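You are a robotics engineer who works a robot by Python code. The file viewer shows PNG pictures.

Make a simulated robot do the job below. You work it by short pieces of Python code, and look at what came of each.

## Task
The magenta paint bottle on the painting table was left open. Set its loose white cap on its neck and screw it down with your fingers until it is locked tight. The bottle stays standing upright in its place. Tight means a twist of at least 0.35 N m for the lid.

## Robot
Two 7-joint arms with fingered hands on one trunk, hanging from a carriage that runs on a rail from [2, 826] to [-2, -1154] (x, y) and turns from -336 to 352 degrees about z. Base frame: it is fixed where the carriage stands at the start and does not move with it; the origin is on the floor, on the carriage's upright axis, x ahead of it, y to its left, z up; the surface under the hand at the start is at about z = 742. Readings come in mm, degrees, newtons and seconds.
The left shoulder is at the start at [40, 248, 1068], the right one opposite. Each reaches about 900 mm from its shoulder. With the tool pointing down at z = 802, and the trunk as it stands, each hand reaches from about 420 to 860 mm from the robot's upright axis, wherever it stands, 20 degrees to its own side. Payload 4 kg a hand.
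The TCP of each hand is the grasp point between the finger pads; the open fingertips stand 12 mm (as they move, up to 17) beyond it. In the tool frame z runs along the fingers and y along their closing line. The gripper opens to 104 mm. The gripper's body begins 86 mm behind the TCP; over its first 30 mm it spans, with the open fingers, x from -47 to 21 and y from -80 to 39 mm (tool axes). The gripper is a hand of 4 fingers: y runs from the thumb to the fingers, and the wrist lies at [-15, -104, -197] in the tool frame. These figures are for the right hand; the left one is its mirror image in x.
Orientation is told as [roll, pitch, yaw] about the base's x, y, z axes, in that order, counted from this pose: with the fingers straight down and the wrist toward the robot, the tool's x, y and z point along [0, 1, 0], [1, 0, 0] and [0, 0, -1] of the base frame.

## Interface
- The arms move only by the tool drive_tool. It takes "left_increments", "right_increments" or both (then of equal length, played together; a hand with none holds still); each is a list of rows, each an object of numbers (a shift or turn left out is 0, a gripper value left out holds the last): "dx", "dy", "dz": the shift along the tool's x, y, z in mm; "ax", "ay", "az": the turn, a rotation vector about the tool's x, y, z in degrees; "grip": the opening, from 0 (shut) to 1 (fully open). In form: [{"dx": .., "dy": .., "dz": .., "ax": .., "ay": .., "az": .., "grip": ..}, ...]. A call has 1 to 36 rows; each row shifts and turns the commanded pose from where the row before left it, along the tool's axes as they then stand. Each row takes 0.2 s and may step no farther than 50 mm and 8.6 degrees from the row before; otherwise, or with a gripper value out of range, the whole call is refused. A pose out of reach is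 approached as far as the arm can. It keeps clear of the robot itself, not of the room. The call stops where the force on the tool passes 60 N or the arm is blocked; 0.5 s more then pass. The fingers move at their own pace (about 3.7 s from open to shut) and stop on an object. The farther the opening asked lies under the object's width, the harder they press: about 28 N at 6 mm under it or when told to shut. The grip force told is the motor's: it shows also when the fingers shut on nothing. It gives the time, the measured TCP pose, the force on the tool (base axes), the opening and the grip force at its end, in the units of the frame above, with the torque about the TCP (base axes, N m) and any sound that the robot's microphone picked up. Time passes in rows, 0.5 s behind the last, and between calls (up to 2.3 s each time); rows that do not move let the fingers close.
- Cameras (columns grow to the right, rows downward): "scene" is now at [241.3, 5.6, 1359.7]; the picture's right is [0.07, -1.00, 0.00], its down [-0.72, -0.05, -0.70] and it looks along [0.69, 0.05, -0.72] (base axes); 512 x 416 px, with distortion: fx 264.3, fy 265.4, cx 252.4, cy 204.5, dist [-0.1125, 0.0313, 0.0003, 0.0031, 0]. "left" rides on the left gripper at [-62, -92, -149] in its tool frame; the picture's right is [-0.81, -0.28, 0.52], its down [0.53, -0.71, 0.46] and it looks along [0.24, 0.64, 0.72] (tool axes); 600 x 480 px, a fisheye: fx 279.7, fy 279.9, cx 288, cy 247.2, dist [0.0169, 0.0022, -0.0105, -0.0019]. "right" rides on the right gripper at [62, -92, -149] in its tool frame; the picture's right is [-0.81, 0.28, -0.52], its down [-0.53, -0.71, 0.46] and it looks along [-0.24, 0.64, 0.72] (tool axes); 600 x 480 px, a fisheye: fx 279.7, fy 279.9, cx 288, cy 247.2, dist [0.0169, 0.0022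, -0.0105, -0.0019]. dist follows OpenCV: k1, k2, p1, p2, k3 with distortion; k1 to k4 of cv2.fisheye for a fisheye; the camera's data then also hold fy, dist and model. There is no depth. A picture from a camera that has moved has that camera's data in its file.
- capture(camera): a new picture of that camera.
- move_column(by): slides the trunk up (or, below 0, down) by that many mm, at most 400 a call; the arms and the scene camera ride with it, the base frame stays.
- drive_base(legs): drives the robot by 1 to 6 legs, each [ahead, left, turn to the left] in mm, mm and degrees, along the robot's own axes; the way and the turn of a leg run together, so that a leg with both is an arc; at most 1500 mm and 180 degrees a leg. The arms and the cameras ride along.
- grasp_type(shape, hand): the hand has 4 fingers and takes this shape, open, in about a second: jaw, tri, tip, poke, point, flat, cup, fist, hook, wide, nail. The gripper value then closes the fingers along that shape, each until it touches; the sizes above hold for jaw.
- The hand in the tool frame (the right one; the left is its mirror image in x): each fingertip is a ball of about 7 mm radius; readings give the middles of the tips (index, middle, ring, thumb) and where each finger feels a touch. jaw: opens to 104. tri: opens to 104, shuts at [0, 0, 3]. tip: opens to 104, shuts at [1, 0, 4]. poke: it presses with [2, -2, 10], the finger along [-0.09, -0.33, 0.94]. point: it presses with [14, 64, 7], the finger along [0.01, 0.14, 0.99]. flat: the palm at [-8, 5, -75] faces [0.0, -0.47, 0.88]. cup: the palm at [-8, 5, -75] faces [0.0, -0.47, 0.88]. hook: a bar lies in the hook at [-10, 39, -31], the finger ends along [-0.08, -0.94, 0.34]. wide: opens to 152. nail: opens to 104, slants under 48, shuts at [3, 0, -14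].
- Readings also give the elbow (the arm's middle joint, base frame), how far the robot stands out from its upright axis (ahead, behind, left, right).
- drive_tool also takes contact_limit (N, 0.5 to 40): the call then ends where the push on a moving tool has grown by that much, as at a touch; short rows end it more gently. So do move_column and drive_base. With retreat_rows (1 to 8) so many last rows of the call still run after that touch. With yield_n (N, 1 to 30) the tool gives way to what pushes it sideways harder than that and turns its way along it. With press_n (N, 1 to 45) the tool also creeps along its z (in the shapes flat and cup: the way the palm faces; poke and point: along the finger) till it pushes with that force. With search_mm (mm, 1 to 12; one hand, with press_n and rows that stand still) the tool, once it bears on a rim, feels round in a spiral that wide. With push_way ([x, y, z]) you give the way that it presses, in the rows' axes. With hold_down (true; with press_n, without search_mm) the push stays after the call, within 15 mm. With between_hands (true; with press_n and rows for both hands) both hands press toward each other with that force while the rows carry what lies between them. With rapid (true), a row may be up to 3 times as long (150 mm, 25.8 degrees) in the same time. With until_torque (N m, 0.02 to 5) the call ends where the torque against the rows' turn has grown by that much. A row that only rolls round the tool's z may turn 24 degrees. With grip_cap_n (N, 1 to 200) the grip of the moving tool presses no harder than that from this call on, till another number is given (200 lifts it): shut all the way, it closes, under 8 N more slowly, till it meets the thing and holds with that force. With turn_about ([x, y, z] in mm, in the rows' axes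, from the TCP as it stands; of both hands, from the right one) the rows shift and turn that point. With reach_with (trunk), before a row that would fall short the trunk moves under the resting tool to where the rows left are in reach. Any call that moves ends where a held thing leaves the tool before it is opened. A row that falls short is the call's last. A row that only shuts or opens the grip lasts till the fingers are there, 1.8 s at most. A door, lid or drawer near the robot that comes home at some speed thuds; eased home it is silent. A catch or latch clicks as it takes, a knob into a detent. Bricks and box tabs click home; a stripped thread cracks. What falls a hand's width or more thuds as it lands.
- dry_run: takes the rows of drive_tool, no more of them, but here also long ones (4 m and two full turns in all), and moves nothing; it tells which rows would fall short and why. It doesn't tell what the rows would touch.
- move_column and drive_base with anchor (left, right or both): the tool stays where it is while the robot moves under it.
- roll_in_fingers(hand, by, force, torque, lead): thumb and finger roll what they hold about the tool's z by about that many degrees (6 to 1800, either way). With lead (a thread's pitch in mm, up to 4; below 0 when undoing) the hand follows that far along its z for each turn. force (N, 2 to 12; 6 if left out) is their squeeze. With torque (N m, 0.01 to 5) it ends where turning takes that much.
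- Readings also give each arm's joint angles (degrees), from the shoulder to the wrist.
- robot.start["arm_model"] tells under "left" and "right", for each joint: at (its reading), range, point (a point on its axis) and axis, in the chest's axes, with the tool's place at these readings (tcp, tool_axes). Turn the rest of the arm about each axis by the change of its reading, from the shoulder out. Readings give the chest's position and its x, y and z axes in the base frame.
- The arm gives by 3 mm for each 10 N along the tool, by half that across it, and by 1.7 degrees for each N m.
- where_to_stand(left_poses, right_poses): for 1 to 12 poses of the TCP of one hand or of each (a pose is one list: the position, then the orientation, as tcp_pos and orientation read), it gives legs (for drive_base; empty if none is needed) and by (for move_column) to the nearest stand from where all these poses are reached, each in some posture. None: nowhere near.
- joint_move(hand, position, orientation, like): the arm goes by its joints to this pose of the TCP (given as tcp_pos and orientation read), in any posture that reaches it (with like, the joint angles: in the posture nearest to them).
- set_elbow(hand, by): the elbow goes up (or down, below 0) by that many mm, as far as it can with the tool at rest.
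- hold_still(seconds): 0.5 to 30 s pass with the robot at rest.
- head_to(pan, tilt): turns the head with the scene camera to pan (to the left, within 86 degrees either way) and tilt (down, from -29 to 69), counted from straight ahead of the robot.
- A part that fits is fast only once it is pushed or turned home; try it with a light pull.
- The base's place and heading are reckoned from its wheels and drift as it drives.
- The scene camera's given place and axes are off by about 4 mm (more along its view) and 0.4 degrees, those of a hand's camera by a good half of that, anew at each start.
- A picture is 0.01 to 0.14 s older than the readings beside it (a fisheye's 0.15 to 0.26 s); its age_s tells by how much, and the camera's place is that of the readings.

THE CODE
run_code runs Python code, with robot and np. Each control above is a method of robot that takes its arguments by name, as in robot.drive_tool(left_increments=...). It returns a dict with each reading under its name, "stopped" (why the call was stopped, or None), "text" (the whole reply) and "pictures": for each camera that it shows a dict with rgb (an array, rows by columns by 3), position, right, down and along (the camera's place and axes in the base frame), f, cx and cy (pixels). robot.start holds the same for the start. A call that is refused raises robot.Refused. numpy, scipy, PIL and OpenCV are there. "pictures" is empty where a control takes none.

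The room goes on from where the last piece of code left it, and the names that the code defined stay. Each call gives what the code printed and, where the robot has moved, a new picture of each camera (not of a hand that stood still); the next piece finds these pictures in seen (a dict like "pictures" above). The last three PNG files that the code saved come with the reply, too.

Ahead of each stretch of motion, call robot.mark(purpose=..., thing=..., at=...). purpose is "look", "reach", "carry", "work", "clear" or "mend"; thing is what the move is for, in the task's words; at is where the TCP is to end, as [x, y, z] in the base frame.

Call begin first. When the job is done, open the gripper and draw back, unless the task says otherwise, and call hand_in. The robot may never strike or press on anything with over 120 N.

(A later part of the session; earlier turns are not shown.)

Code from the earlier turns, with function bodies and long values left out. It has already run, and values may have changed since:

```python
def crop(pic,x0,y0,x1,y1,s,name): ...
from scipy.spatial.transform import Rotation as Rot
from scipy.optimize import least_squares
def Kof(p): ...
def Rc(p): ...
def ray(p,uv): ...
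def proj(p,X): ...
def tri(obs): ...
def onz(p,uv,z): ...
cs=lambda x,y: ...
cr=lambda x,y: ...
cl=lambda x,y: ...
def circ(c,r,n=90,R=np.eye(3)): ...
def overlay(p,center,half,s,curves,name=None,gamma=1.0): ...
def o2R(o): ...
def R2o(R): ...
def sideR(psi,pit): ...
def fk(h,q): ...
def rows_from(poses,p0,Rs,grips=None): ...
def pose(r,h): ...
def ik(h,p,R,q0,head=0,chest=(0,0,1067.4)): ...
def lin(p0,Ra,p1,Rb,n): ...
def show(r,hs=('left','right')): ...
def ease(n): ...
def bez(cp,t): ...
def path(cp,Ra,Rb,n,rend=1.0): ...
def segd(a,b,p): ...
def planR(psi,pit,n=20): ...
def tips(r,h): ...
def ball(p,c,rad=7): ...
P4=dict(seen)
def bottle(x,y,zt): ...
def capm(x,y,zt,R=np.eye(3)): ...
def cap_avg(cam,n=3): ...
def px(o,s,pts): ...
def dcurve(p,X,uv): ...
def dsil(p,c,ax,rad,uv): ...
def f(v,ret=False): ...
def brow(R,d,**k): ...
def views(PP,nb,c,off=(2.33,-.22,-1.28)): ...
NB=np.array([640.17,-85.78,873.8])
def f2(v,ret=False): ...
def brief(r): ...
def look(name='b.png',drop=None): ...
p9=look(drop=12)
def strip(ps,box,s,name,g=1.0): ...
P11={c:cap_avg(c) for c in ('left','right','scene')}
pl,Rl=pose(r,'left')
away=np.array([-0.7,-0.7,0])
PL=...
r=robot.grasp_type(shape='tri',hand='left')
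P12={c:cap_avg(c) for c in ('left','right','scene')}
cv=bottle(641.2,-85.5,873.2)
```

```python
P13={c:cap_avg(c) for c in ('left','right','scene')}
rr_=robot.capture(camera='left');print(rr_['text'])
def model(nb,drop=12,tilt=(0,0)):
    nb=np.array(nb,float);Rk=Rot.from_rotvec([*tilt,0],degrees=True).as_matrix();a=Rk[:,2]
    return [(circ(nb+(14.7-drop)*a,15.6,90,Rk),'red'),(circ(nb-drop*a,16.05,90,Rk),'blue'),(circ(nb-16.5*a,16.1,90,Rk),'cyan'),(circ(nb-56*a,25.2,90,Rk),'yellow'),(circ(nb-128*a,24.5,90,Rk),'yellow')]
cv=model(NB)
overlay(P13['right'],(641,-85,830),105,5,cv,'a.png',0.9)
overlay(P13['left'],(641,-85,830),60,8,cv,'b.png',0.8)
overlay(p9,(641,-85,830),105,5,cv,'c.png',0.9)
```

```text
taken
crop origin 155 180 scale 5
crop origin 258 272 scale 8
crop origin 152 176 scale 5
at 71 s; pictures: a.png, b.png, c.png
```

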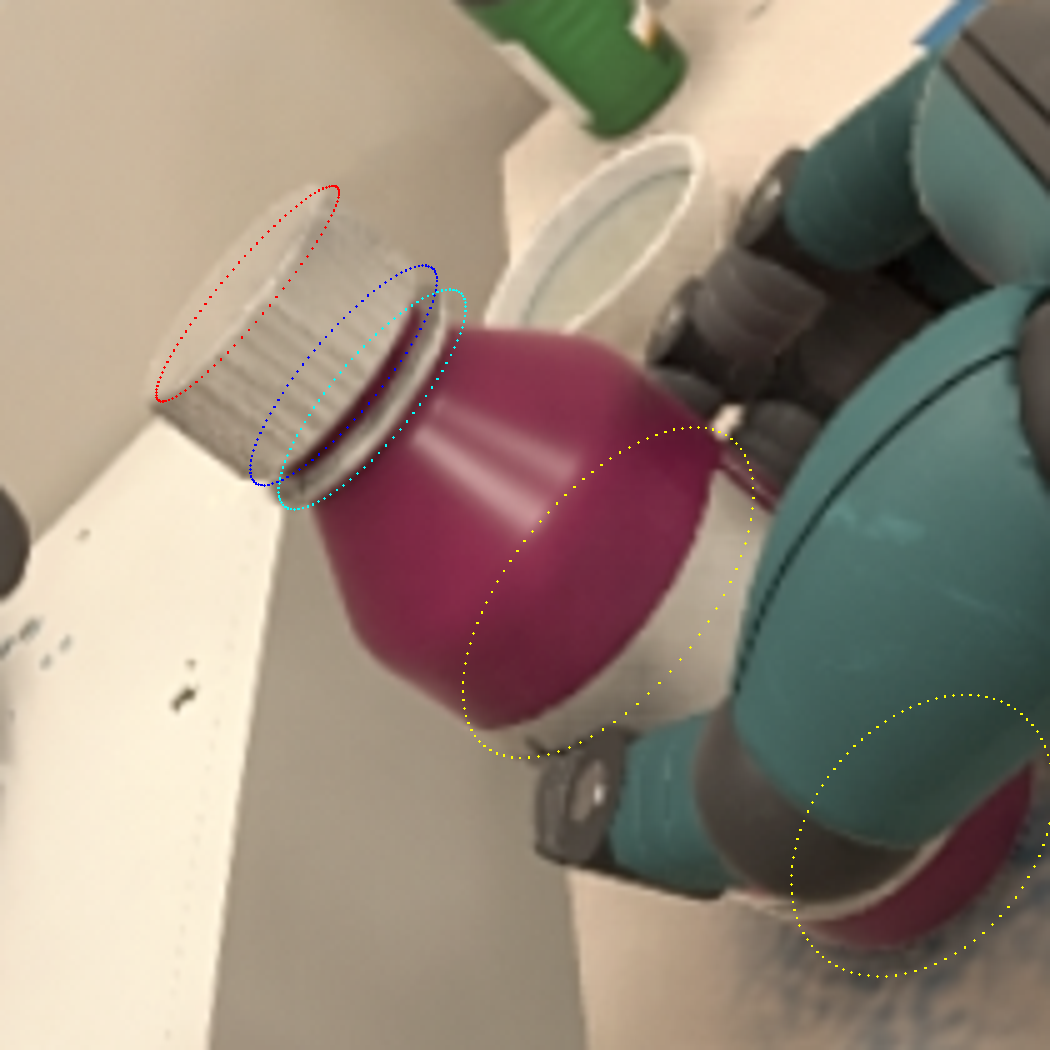

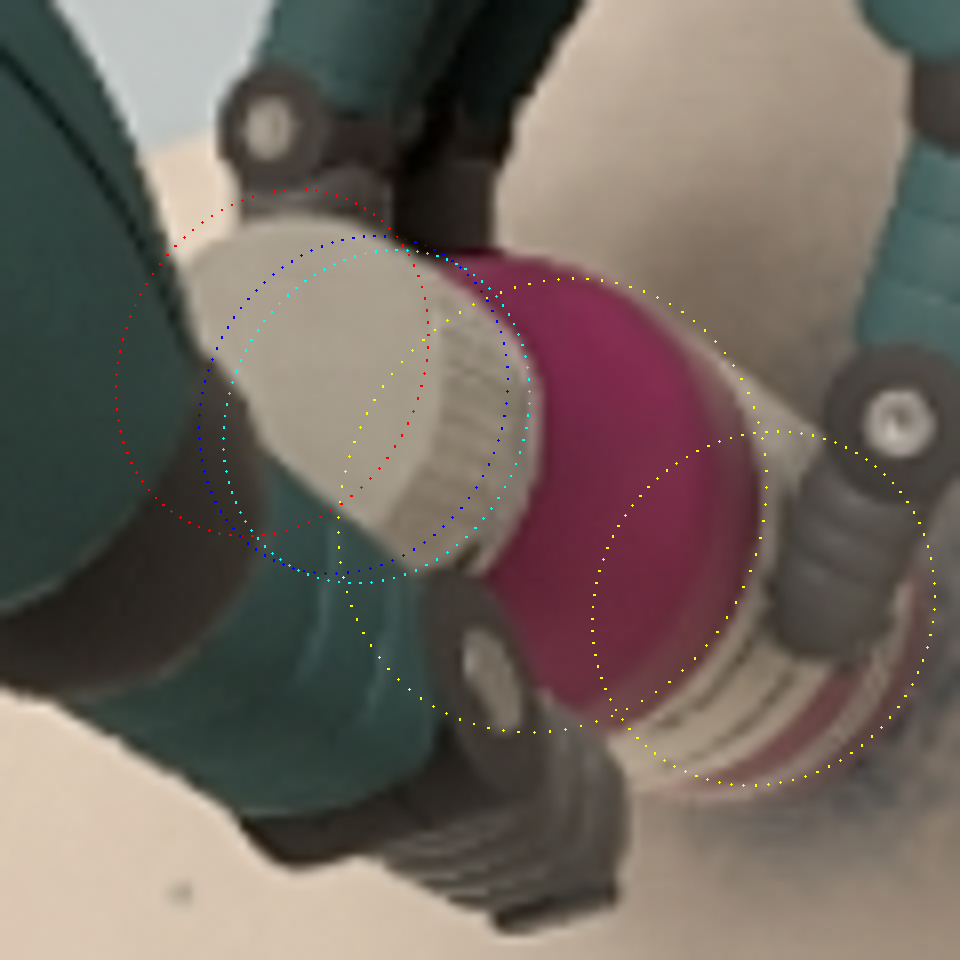

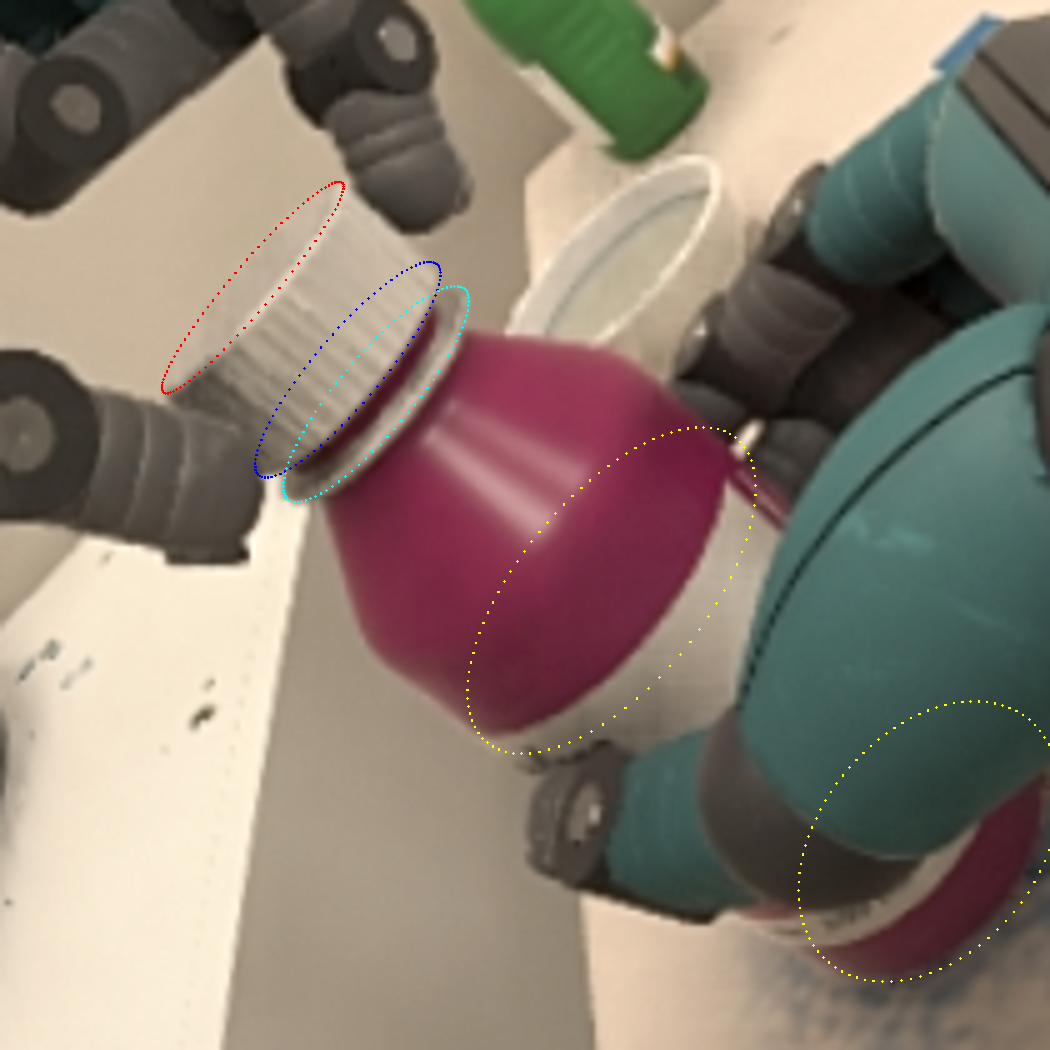

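```python
ptsL=px(np.array([258,272]),8,[(183,268),(240,225),(310,213),(380,238),(440,340),(437,420),(410,485),(375,527)])
for z in (875.4,876.4,877.4):
    s=least_squares(lambda v:dcurve(P13['left'],circ((v[0],v[1],z),15.55),ptsL),[639,-84]);print(z,s.x,np.abs(s.fun).max())
def fitR(p,o,top,bot,sil,lab,base,bsil):
    def g(v):
        nb=v[:3];Rk=Rot.from_rotvec([v[3],v[4],0],degrees=True).as_matrix();a=Rk[:,2]
        return np.r_[dcurve(p,circ(nb+2.7*a,15.6,90,Rk),px(o,5,top)),dcurve(p,circ(nb-12*a,16.05,90,Rk),px(o,5,bot)),dsil(p,nb,a,16.05,px(o,5,sil)),
            dcurve(p,circ(nb-52*a,24.7,90,Rk),px(o,5,lab)),dcurve(p,circ(nb-129*a,23.5,90,Rk),px(o,5,base)),dsil(p,nb,a,24.7,px(o,5,bsil))]
    s=least_squares(g,[*NB,0,0]);print(s.x,np.sqrt(np.mean(s.fun**2)));return s.x
fitR(P13['right'],np.array([155,180]),[(315,186),(268,290),(205,365),(150,402)],[(415,290),(385,360),(345,415),(290,468)],[(165,420),(235,474)],[(712,480),(680,570),(620,652),(550,712),(490,729)],[(1031,790),(1000,870),(940,928),(880,948),(820,930)],[(400,675),(450,705),(660,384),(700,416)])
fitR(p9,np.array([152,176]),[(341,184),(292,275),(235,345),(166,394)],[(437,290),(400,360),(360,412),(300,465)],[(180,412),(400,235)],[(725,480),(690,580),(630,660),(560,718),(500,735)],[(1043,810),(1005,895),(945,958),(890,975),(830,960)],[(410,680),(460,712),(670,388),(710,420)])
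print(pose(r,'left'))
```

```text
875.4 [639.62 -83.48] 1.0303983910633066
876.4 [639.21 -82.99] 0.9113392661991694
877.4 [638.81 -82.51] 0.8044979653176184
[641.44 -84.07 874.76  -0.63  -1.73] 0.40672517499608235
[640.44 -85.55 873.62   0.7   -0.91] 0.5030136497955219
(array([634.6, -92.2, 887.3]), array([[ 0.98,  0.19, -0.  ],
       [ 0.19, -0.98, -0.  ],
       [-0.  ,  0.  , -1.  ]]))
at 71 s; pictures: none, as the robot has not moved
```

```python
pl,Rl=pose(r,'left')
g=np.array([639.8,-83.8,873.3]);RL3=o2R([0,0,-45])
PL=path([pl,(639,-85,886),g],Rl,RL3,9)
robot.mark(purpose='mend',thing='white cap',at=g.tolist())
r=robot.drive_tool(left_increments=rows_from(PL,pl,Rl,[0.42]*9))
brief(r)
P14={c:cap_avg(c) for c in ('left','right')}
T=tips(r,'left');print(T)
overlay(P14['left'],(641,-85,870),50,9,model((640.2,-83.7,873.7))[:3]+[(ball(P14['left'],T[i]),'lime') for i in (0,1,3)],'a.png',0.8)
overlay(P14['right'],(641,-85,870),60,8,model((641.4,-84.1,874.8))[:3]+[(ball(P14['right'],T[i]),'lime') for i in (0,1,3)],'b.png',0.9)
```

```text
stopped: None
clock: 73.1
left_tcp_pos: [638.9, -82.6, 873.9]
left_orientation: [0.2, 0.0, -44.9]
left_force: [0.2, -0.2, -0.3]
left_moment: [-0.02, 0.02, 0.0]
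left_width: 44.3
left_grip_force: 0.0
left_fingertips: [[-8.2, 28.6, 4.0], [9.1, 29.7, 4.6], [25.1, -7.6, -54.8], [0.1, -30.1, 2.4]]
right_tcp_pos: [641.9, -86.8, 806.8]
right_orientation: [75.6, 0.2, -31.2]
right_force: [0.1, -0.7, -1.6]
right_moment: [0.02, 0.01, 0.0]
right_width: 34.8
right_grip_force: 27.8
left joints allow a turn about the tool's z of: [110.0, -150.0]
[[ 653.38 -108.59  869.87]
 [ 666.37  -97.11  869.33]
 [ 651.1   -59.59  928.79]
 [ 617.66  -61.28  871.5 ]]
crop origin 241 246 scale 9
crop origin 151 184 scale 8
at 73 s; pictures: scene, left, a.png, b.png
```

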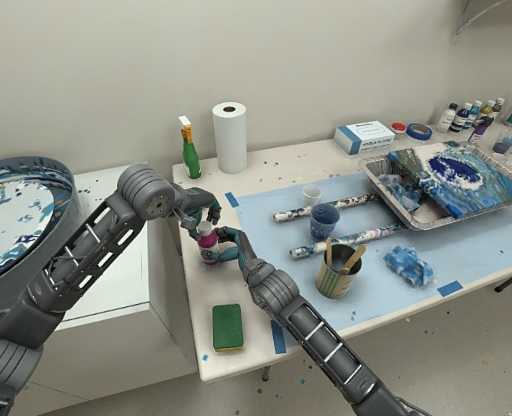

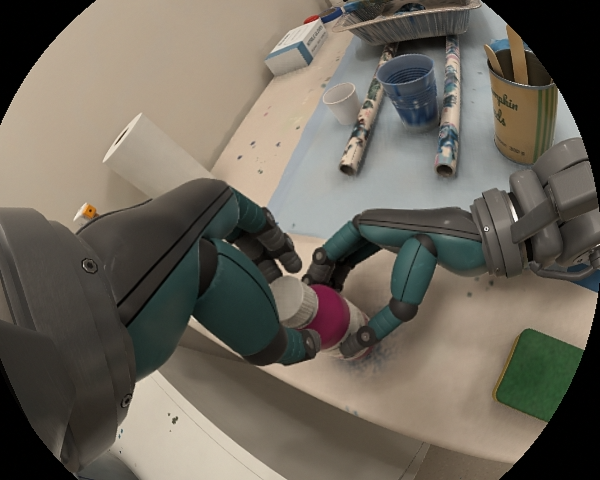

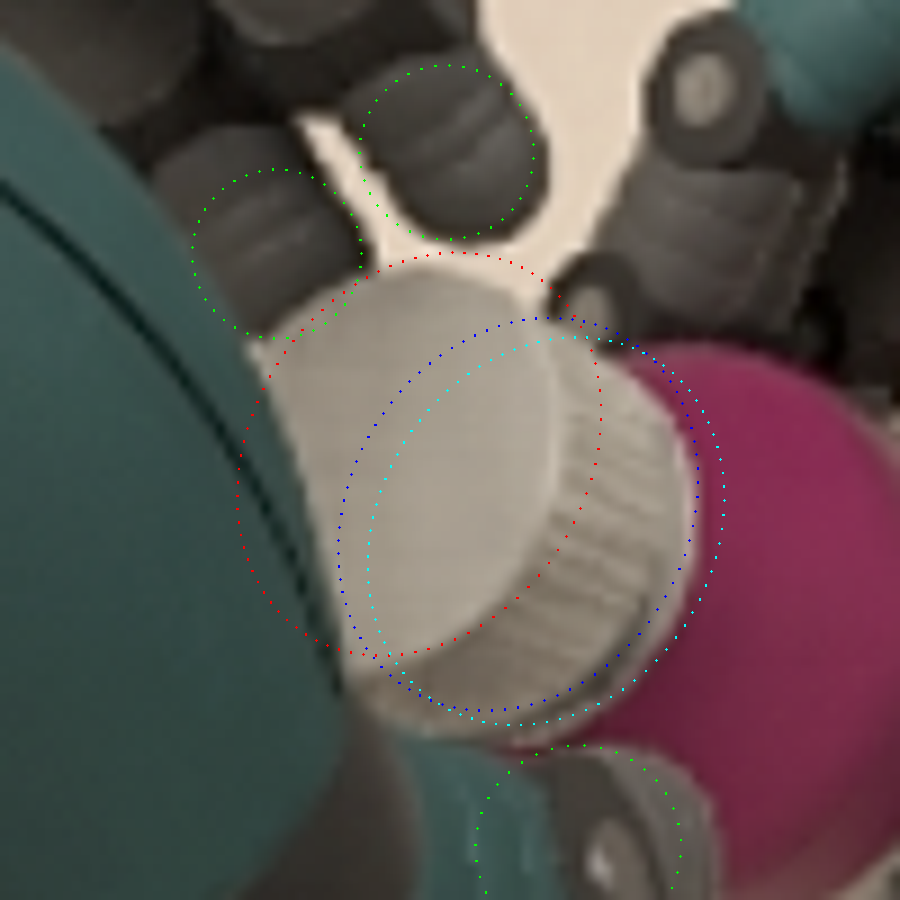

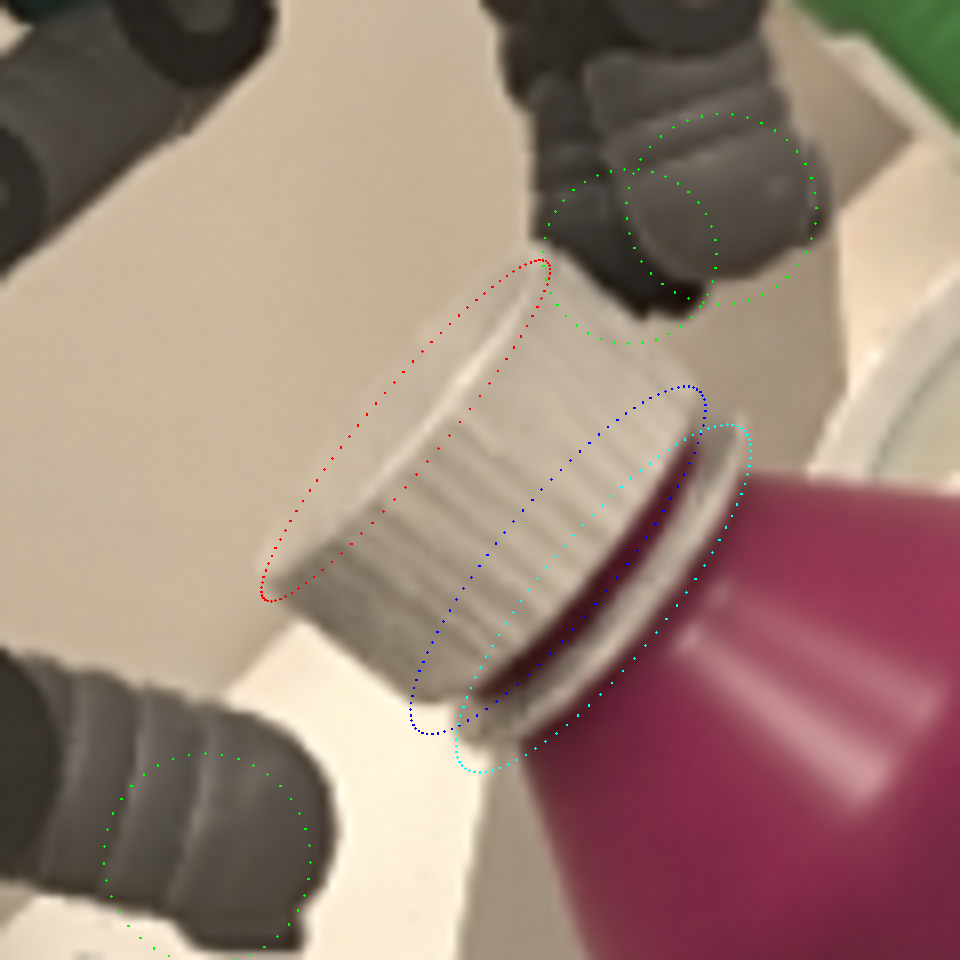

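```python
P15={c:cap_avg(c) for c in ('left','right','scene')}
overlay(P15['right'],(641,-85,830),105,5,[],'a.png',0.9)
strip([P13['right'],P14['right'],P15['right']],(170,195,370,385),3,'b.png')
strip([P4['scene'],P13['scene'],P15['scene']],(185,215,235,280),10,'c.png')
```

```text
crop origin 155 179 scale 5
at 73 s; pictures: a.png, b.png, c.png
```

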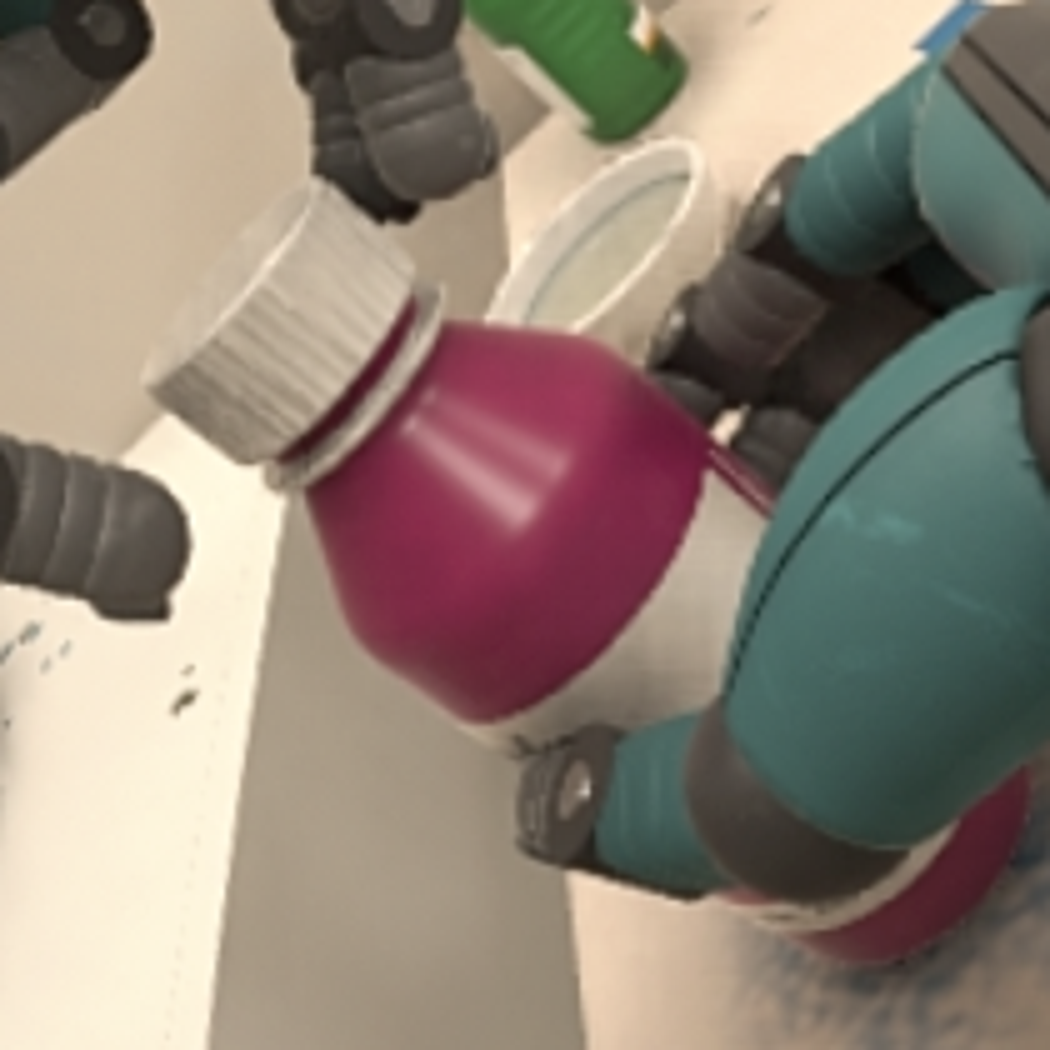

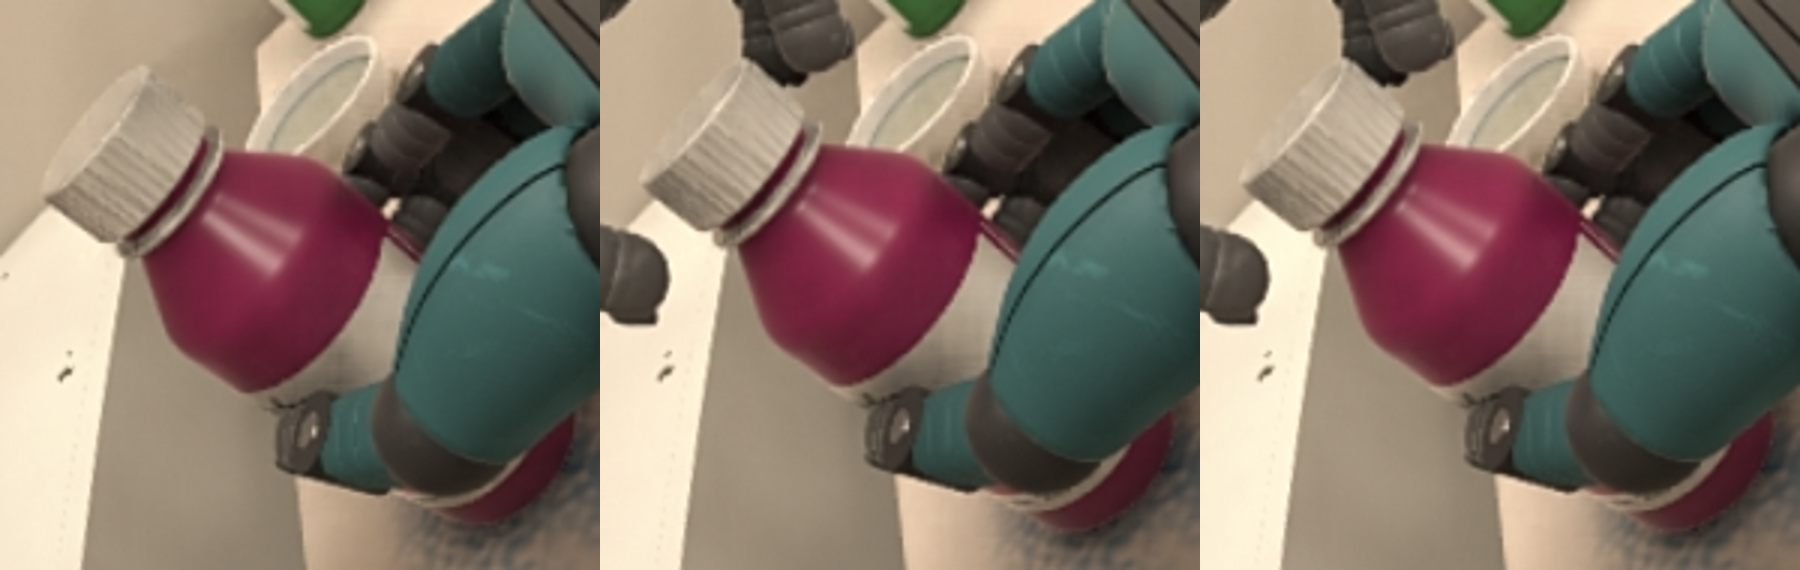

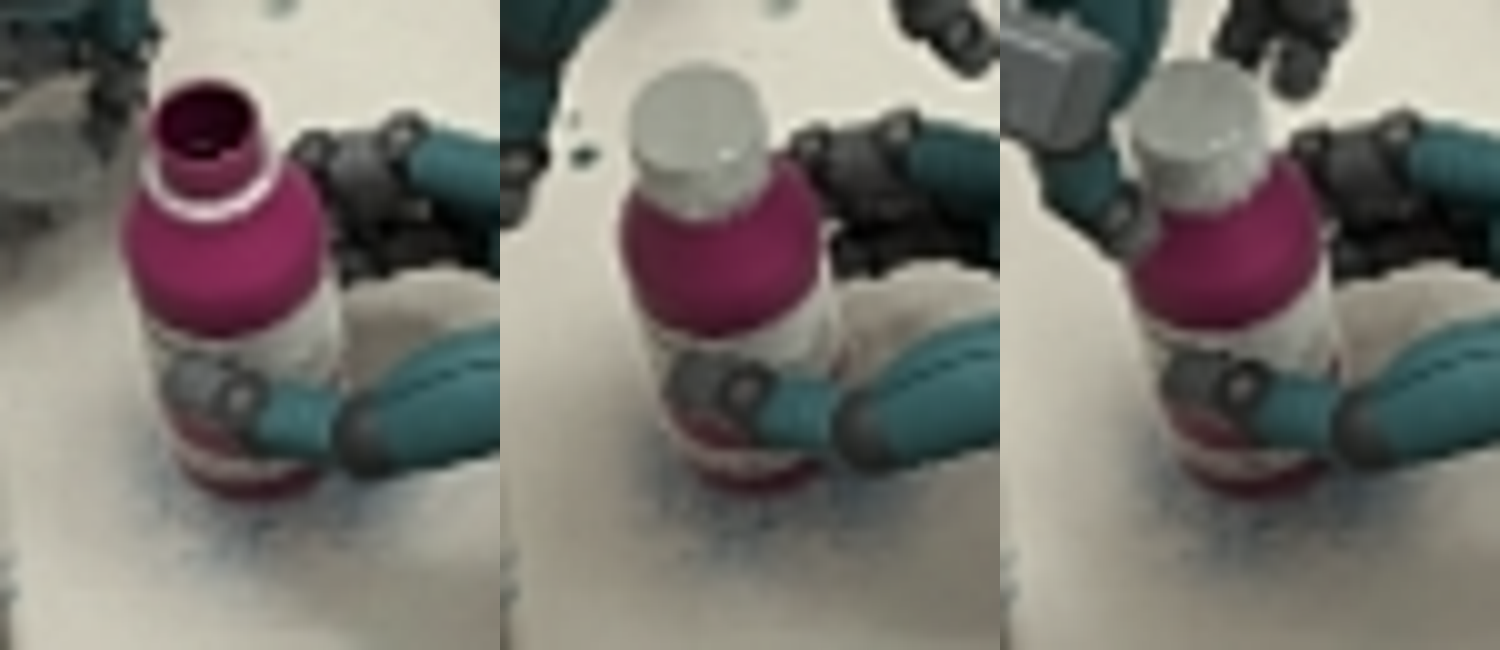

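```python
fitR(P15['right'],np.array([155,179]),[(315,178),(268,262),(205,342),(146,385)],[(417,275),(385,335),(335,402),(270,460)],[(160,402),(232,457)],[(703,480),(675,555),(615,642),(545,702),(482,721)],[(1028,800),(1000,880),(940,940),(875,962),(820,948)],[(400,675),(450,705),(660,390),(700,424)])
pr,Rr=pose(r,'right')
robot.mark(purpose='mend',thing='magenta paint bottle',at=[641.7,-87,804.5])
r=robot.drive_tool(right_increments=[brow(Rr,(-0.1,-0.1,-0.7))]*5,contact_limit=4)
print(r['text'])
P16={c:cap_avg(c) for c in ('left','right','scene')}
T=tips(r,'left')
overlay(P16['left'],(641,-85,870),50,9,model((640.2,-83.7,873.7))[:3]+[(ball(P14['left'],T[i]),'lime') for i in (0,1,3)],'a.png',0.8)
overlay(P16['right'],(641,-85,830),105,5,model(NB)[:3],'b.png',0.9)
```

```text
[644.05 -84.1  875.39  -0.21   0.61] 0.4870484758644018
clock: 74.2
left_tcp_pos: [639.4, -82.4, 874.2]
left_orientation: [0.2, -0.1, -44.9]
left_force: [-0.2, -0.3, -0.3]
left_moment: [0.01, -0.01, 0.02]
left_width: 44.3
left_grip_force: 0.1
left_shape: tri
left_fingertips: [[-8.2, 28.6, 4.0], [9.1, 29.7, 4.6], [25.1, -7.6, -54.8], [0.1, -30.1, 2.4]]
left_joint angles: [57.0, 32.9, -44.2, 95.1, 50.2, -80.5, 17.8]
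left_elbow: [412.9, 284.9, 928.7]
right_tcp_pos: [642.8, -87.3, 805.9]
right_orientation: [75.8, 0.1, -31.2]
right_force: [-0.3, -0.1, 3.4]
right_moment: [0.0, -0.09, 0.03]
right_width: 35.2
right_grip_force: 28.5
right_shape: jaw
right_fingertips: [[5.5, 27.6, 3.7], [-11.5, 28.5, 3.1], [-27.2, 25.1, 0.0], [1.6, -29.6, 3.4]]
right_touch: [[5.8, 25.1, 3.4], [-11.0, 22.5, 4.0], [-27.0, 20.9, 2.8], [1.8, -26.1, 2.9]]
right_joint angles: [32.5, 7.4, -46.0, 81.9, -160.7, 21.8, -89.8]
right_elbow: [125.8, -333.3, 805.3]
right joints allow a turn about the tool's z of: [140.0, -90.0]
trunk travel left (down, up): [-349.0, 414.0]
robot x, y, heading: [-1.7, -0.2, -20.1]
stands out: [695.0, 94.0, 489.0, 345.0]
chest position: [-0.5, -0.8, 1067.1]
chest axes: [[0.9391, -0.3436, 0.0001], [0.3436, 0.9391, 0.0], [-0.0001, 0.0, 1.0]]
head pan, tilt: [3.9, 45.9]
crop origin 241 246 scale 9
crop origin 152 176 scale 5
at 74 s; pictures: scene, a.png, b.png
```

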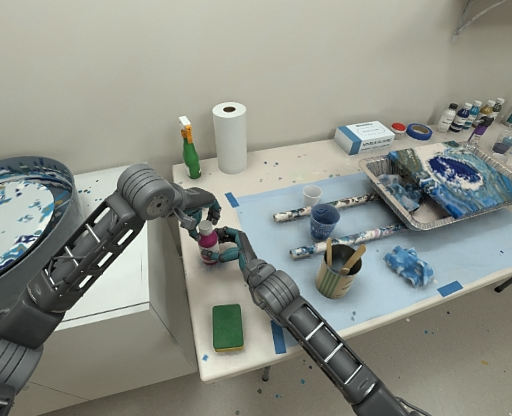

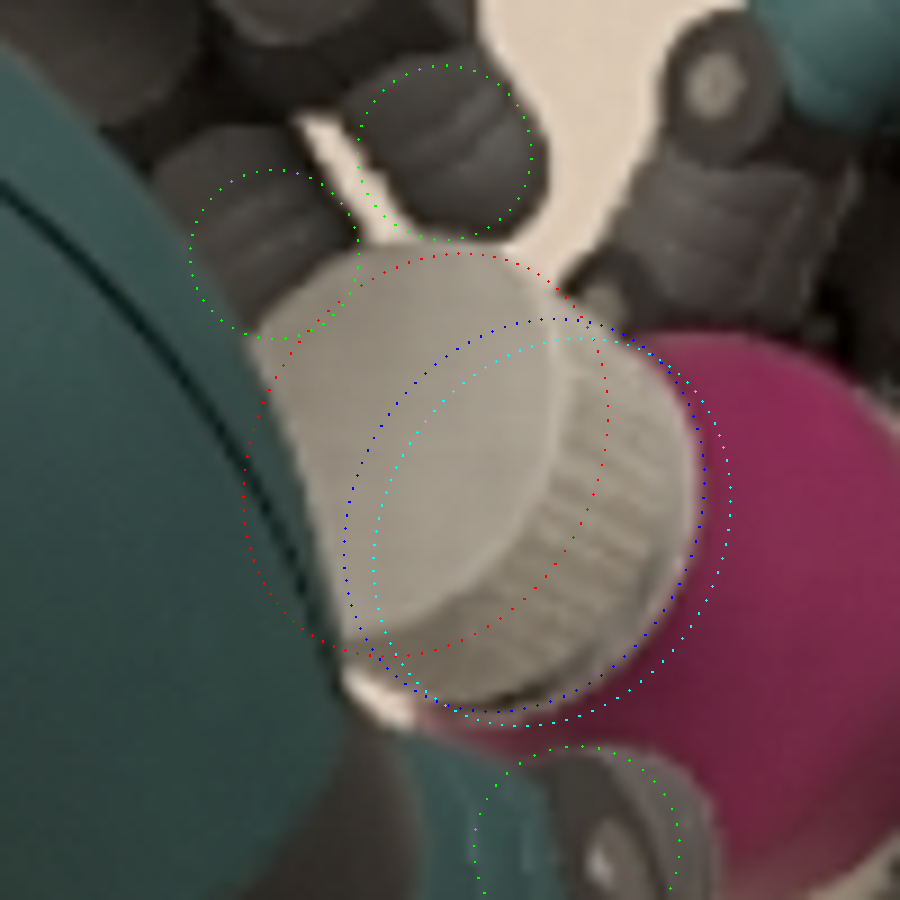

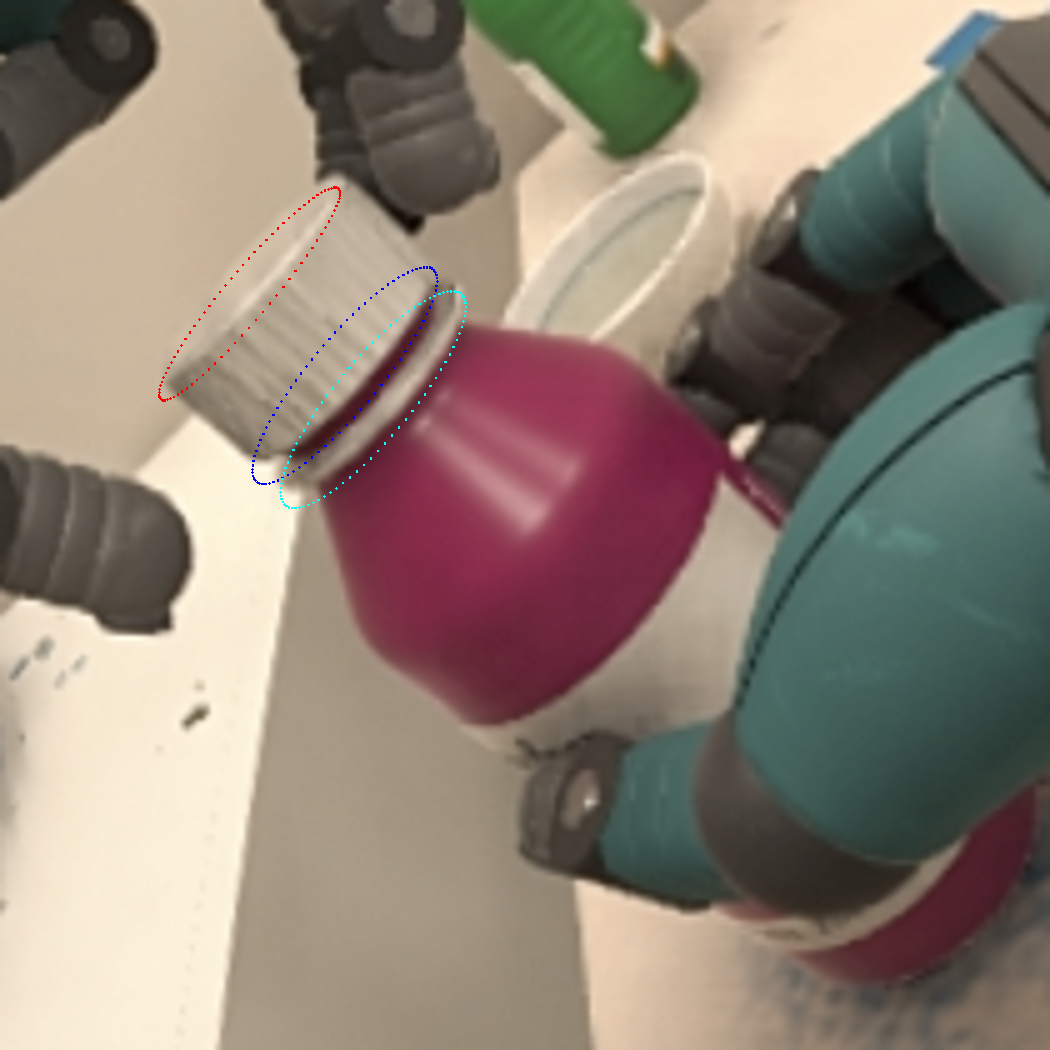

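```python
fitR(P16['right'],np.array([152,176]),[(336,174),(290,245),(225,328),(168,382)],[(435,270),(400,332),(345,400),(285,455)],[(182,400),(250,452),(360,190),(405,230)],[(714,485),(685,560),(622,646),(550,705),(488,723)],[(1036,815),(1008,895),(945,960),(882,980),(825,965)],[(405,675),(455,707),(675,392),(712,428)])
ptsL=px(np.array([241,246]),9,[(255,330),(310,278),(380,243),(470,240),(530,280),(561,380),(545,480),(490,565),(420,618),(355,638)])
s=least_squares(lambda v:dcurve(P16['left'],circ((v[0],v[1],876),15.55),ptsL),[642,-84]);print(s.x,np.abs(s.fun).max())
pl,Rl=pose(r,'left');off=Rl.T@(np.r_[s.x,876]-pl);print(off)
dx,dy=float(np.clip(off[0]-0.7,0,3)),float(np.clip(off[1]-1.0,0,3.5))
robot.mark(purpose='mend',thing='white cap',at=(pl+Rl@[dx,dy,1.2]).tolist())
r=robot.drive_tool(left_increments=[dict(dx=dx,dy=dy,dz=1.2,grip=0.39),dict(grip=0),{},{},{},{}],grip_cap_n=30)
brief(r)
p17=look(drop=12)
```

```text
[643.6  -85.97 874.57   0.83   1.39] 0.5824050789674969
[644.62 -84.43] 0.7791410772861782
[ 2.26  5.13 -1.78]
stopped: None
clock: 76.8
left_tcp_pos: [643.0, -85.2, 872.9]
left_orientation: [0.1, -0.1, -44.8]
left_force: [-0.4, -0.4, 0.7]
left_mean force: [0.1, -0.5, -0.14]
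left_moment: [0.01, -0.01, 0.02]
left_width: 23.3
left_grip_force: 27.4
left_fingertips: [[-9.1, 18.2, 2.7], [9.3, 20.4, 4.3], [24.8, -5.7, -65.8], [-0.6, -19.1, 2.7]]
left_touch: [[-6.3, 13.7, 2.9], [8.1, 16.6, 3.0], -, [1.0, -14.7, 2.9]]
right_tcp_pos: [642.9, -86.8, 806.1]
right_orientation: [75.9, 0.2, -31.2]
right_force: [-0.3, 0.3, 3.6]
right_mean force: [-0.44, 0.23, 3.16]
right_moment: [-0.01, 0.01, -0.01]
right_width: 35.3
right_grip_force: 28.0
left joints allow a turn about the tool's z of: [110.0, -150.0]
crop origin 161 190 scale 9
at 77 s; pictures: scene, left, b.png
```

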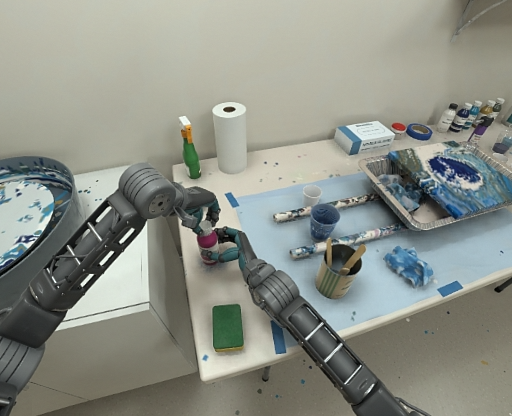

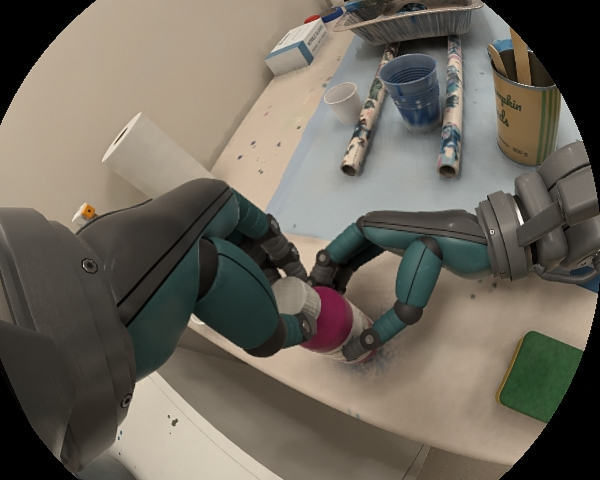

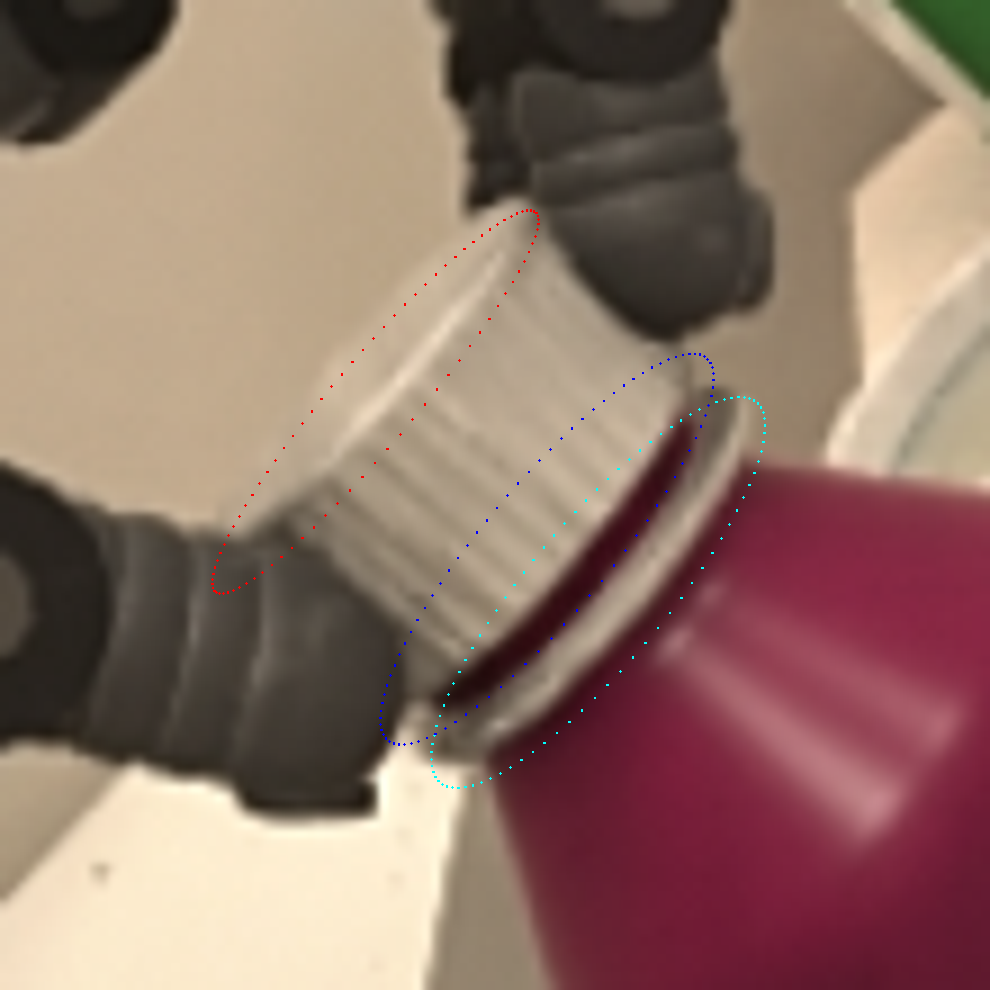

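```python
robot.mark(purpose='work',thing='white cap',at=[643,-85.2,872.9])
def tq(r):
    print(r['stopped'],'| yaw',r['left_orientation'][2],'ML',r['left_moment'],'MR',r['right_moment'],'FL',r['left_force'],'FR',r['right_force'],'grip',r['left_grip_force'],r['left_width'])
    print('   ',r['left_fingertips'],r.get('left_touch'));print('   ',r['right_fingertips'])
    for l in r['text'].split('\n'):
        if 'sound' in l or 'heard' in l: print(l)
r=robot.drive_tool(left_increments=[dict(az=2.5)]*5,until_torque=0.45,turn_about=[0.8,0.8,0])
tq(r)
p18=look(drop=12)
strip([p17,p18],(175,195,335,360),5,'a.png',1.1)
```

```text
None | yaw -57.1 ML [-0.01, 0.04, 0.24] MR [-0.02, -0.04, -0.22] FL [0.9, -1.3, -0.4] FR [-1.3, 0.9, 2.1] grip 27.8 22.9
    [[-8.8, 18.0, 4.1], [9.9, 19.1, 3.2], [24.8, -5.7, -65.8], [-4.3, -18.5, 1.1]] [[-8.2, 15.6, 3.3], [7.5, 15.8, 3.0], None, [-3.2, -13.8, 1.6]]
    [[5.5, 27.6, 3.7], [-11.1, 27.4, 4.3], [-27.4, 24.8, 0.5], [0.8, -31.1, 3.3]]
crop origin 160 193 scale 9
at 78 s; pictures: scene, left, b.png, a.png
```

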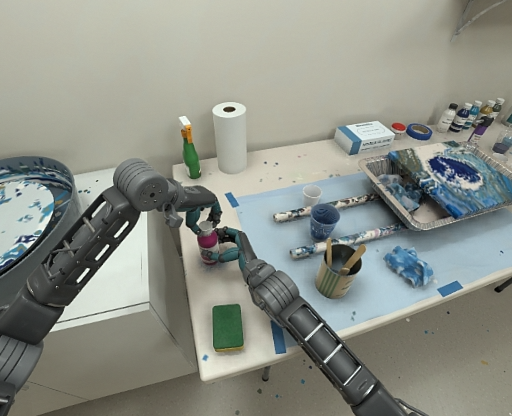

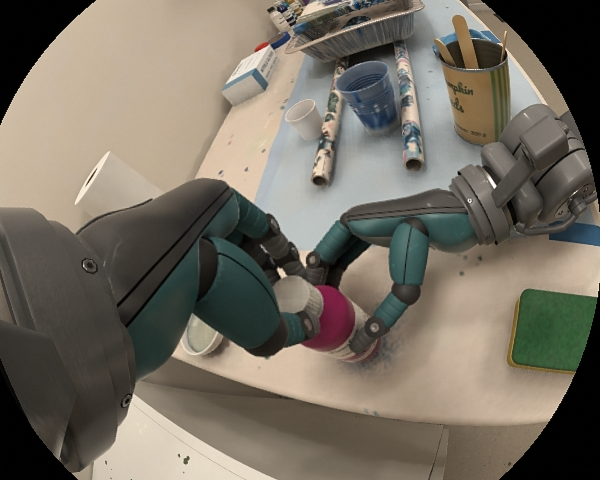

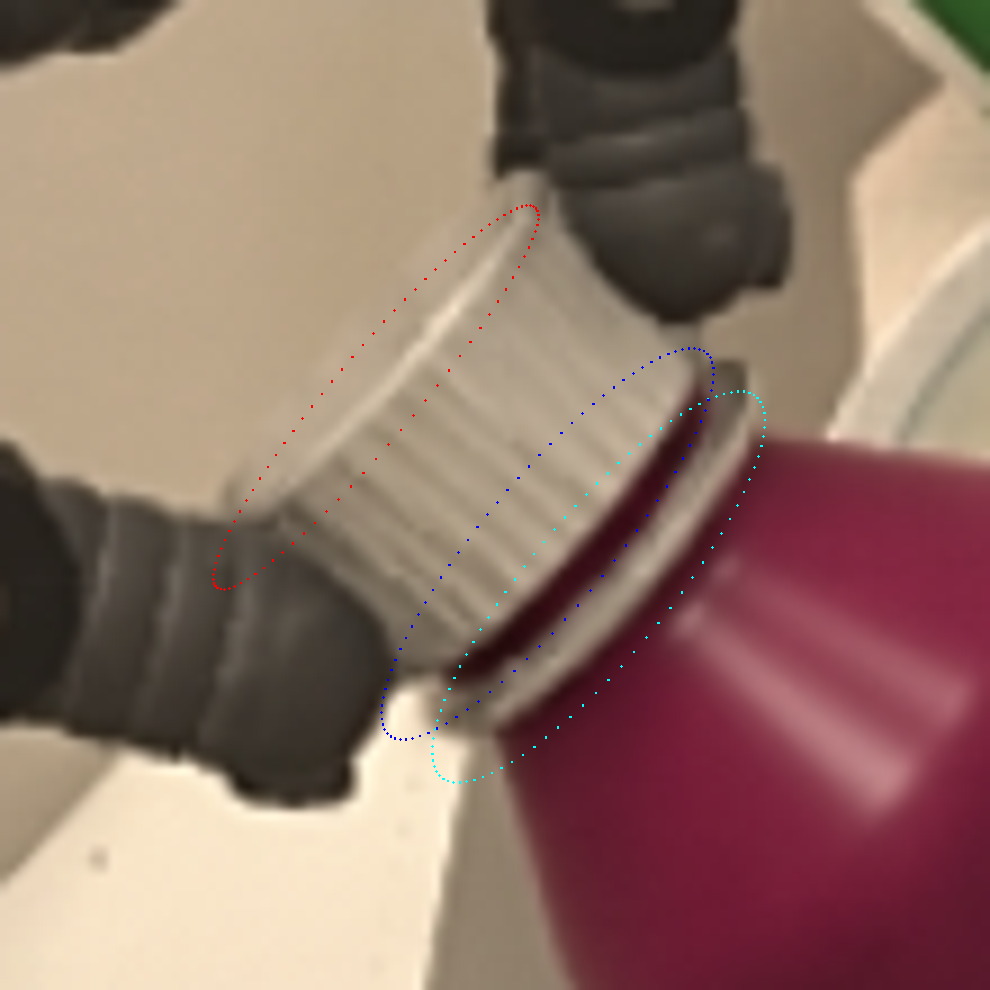

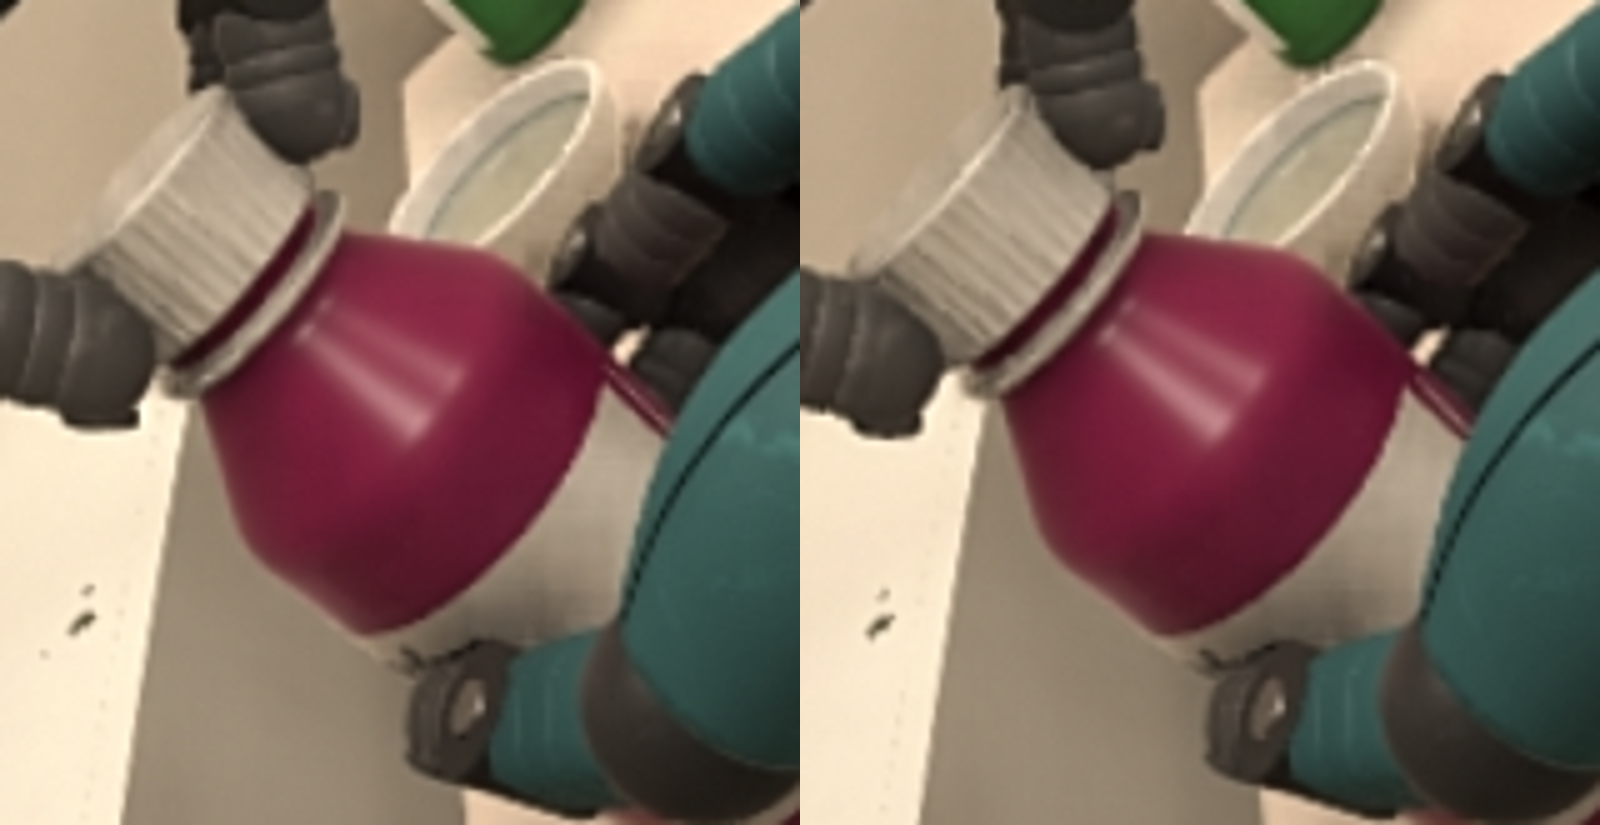

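```python
def Tz(r): return (r['left_moment'][2]-r['right_moment'][2])/2
last=Tz(r)
for i in range(3):
    r=robot.drive_tool(left_increments=[dict(az=2.5)]*2,until_torque=0.25,turn_about=[0.8,0.8,0])
    tq(r)
    t=Tz(r)
    if r['stopped'] or t>0.44 or t<last+0.015 or r['left_fingertips'][3][0]<-8.5: break
    last=t
p19=look(drop=12)
strip([p18,p19],(175,195,335,360),5,'a.png',1.1)
```

```text
None | yaw -61.9 ML [-0.02, -0.01, 0.28] MR [0.03, 0.04, -0.31] FL [-1.0, 0.6, 0.1] FR [1.1, 0.9, 3.7] grip 27.8 23.0
    [[-8.8, 18.0, 4.1], [9.9, 19.1, 3.2], [24.8, -5.7, -65.8], [-3.3, -19.8, 2.1]] [[-8.8, 15.1, 4.1], [7.8, 15.6, 2.9], None, [-2.4, -14.7, 2.2]]
    [[5.5, 27.6, 3.7], [-11.1, 27.4, 4.3], [-27.4, 24.8, 0.5], [0.8, -31.1, 3.3]]
None | yaw -66.8 ML [0.01, 0.01, 0.35] MR [-0.03, 0.0, -0.39] FL [0.1, -0.1, 0.2] FR [1.7, 0.5, 3.3] grip 28.1 22.9
    [[-8.8, 18.0, 4.1], [9.9, 19.1, 3.2], [24.8, -5.7, -65.8], [-3.3, -19.8, 2.1]] [[-7.2, 14.7, 4.6], [8.3, 16.1, 2.6], None, [-2.4, -14.7, 2.7]]
    [[6.2, 25.3, 4.4], [-11.1, 27.4, 4.3], [-27.4, 24.8, 0.5], [0.8, -31.1, 3.3]]
None | yaw -71.7 ML [-0.01, -0.01, 0.43] MR [-0.04, 0.01, -0.38] FL [-1.6, -0.3, -0.7] FR [0.9, 0.5, 2.8] grip 27.8 23.0
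    [[-9.6, 18.4, 4.1], [10.2, 19.0, 3.2], [24.8, -5.7, -65.8], [-3.3, -19.8, 2.1]] [[-6.3, 14.0, 3.1], [7.5, 16.6, 3.0], None, [-2.3, -14.4, 1.6]]
    [[6.2, 25.3, 4.4], [-11.1, 27.4, 4.3], [-26.4, 24.5, 0.2], [0.8, -31.1, 3.3]]
crop origin 158 193 scale 9
at 81 s; pictures: scene, left, b.png, a.png
```

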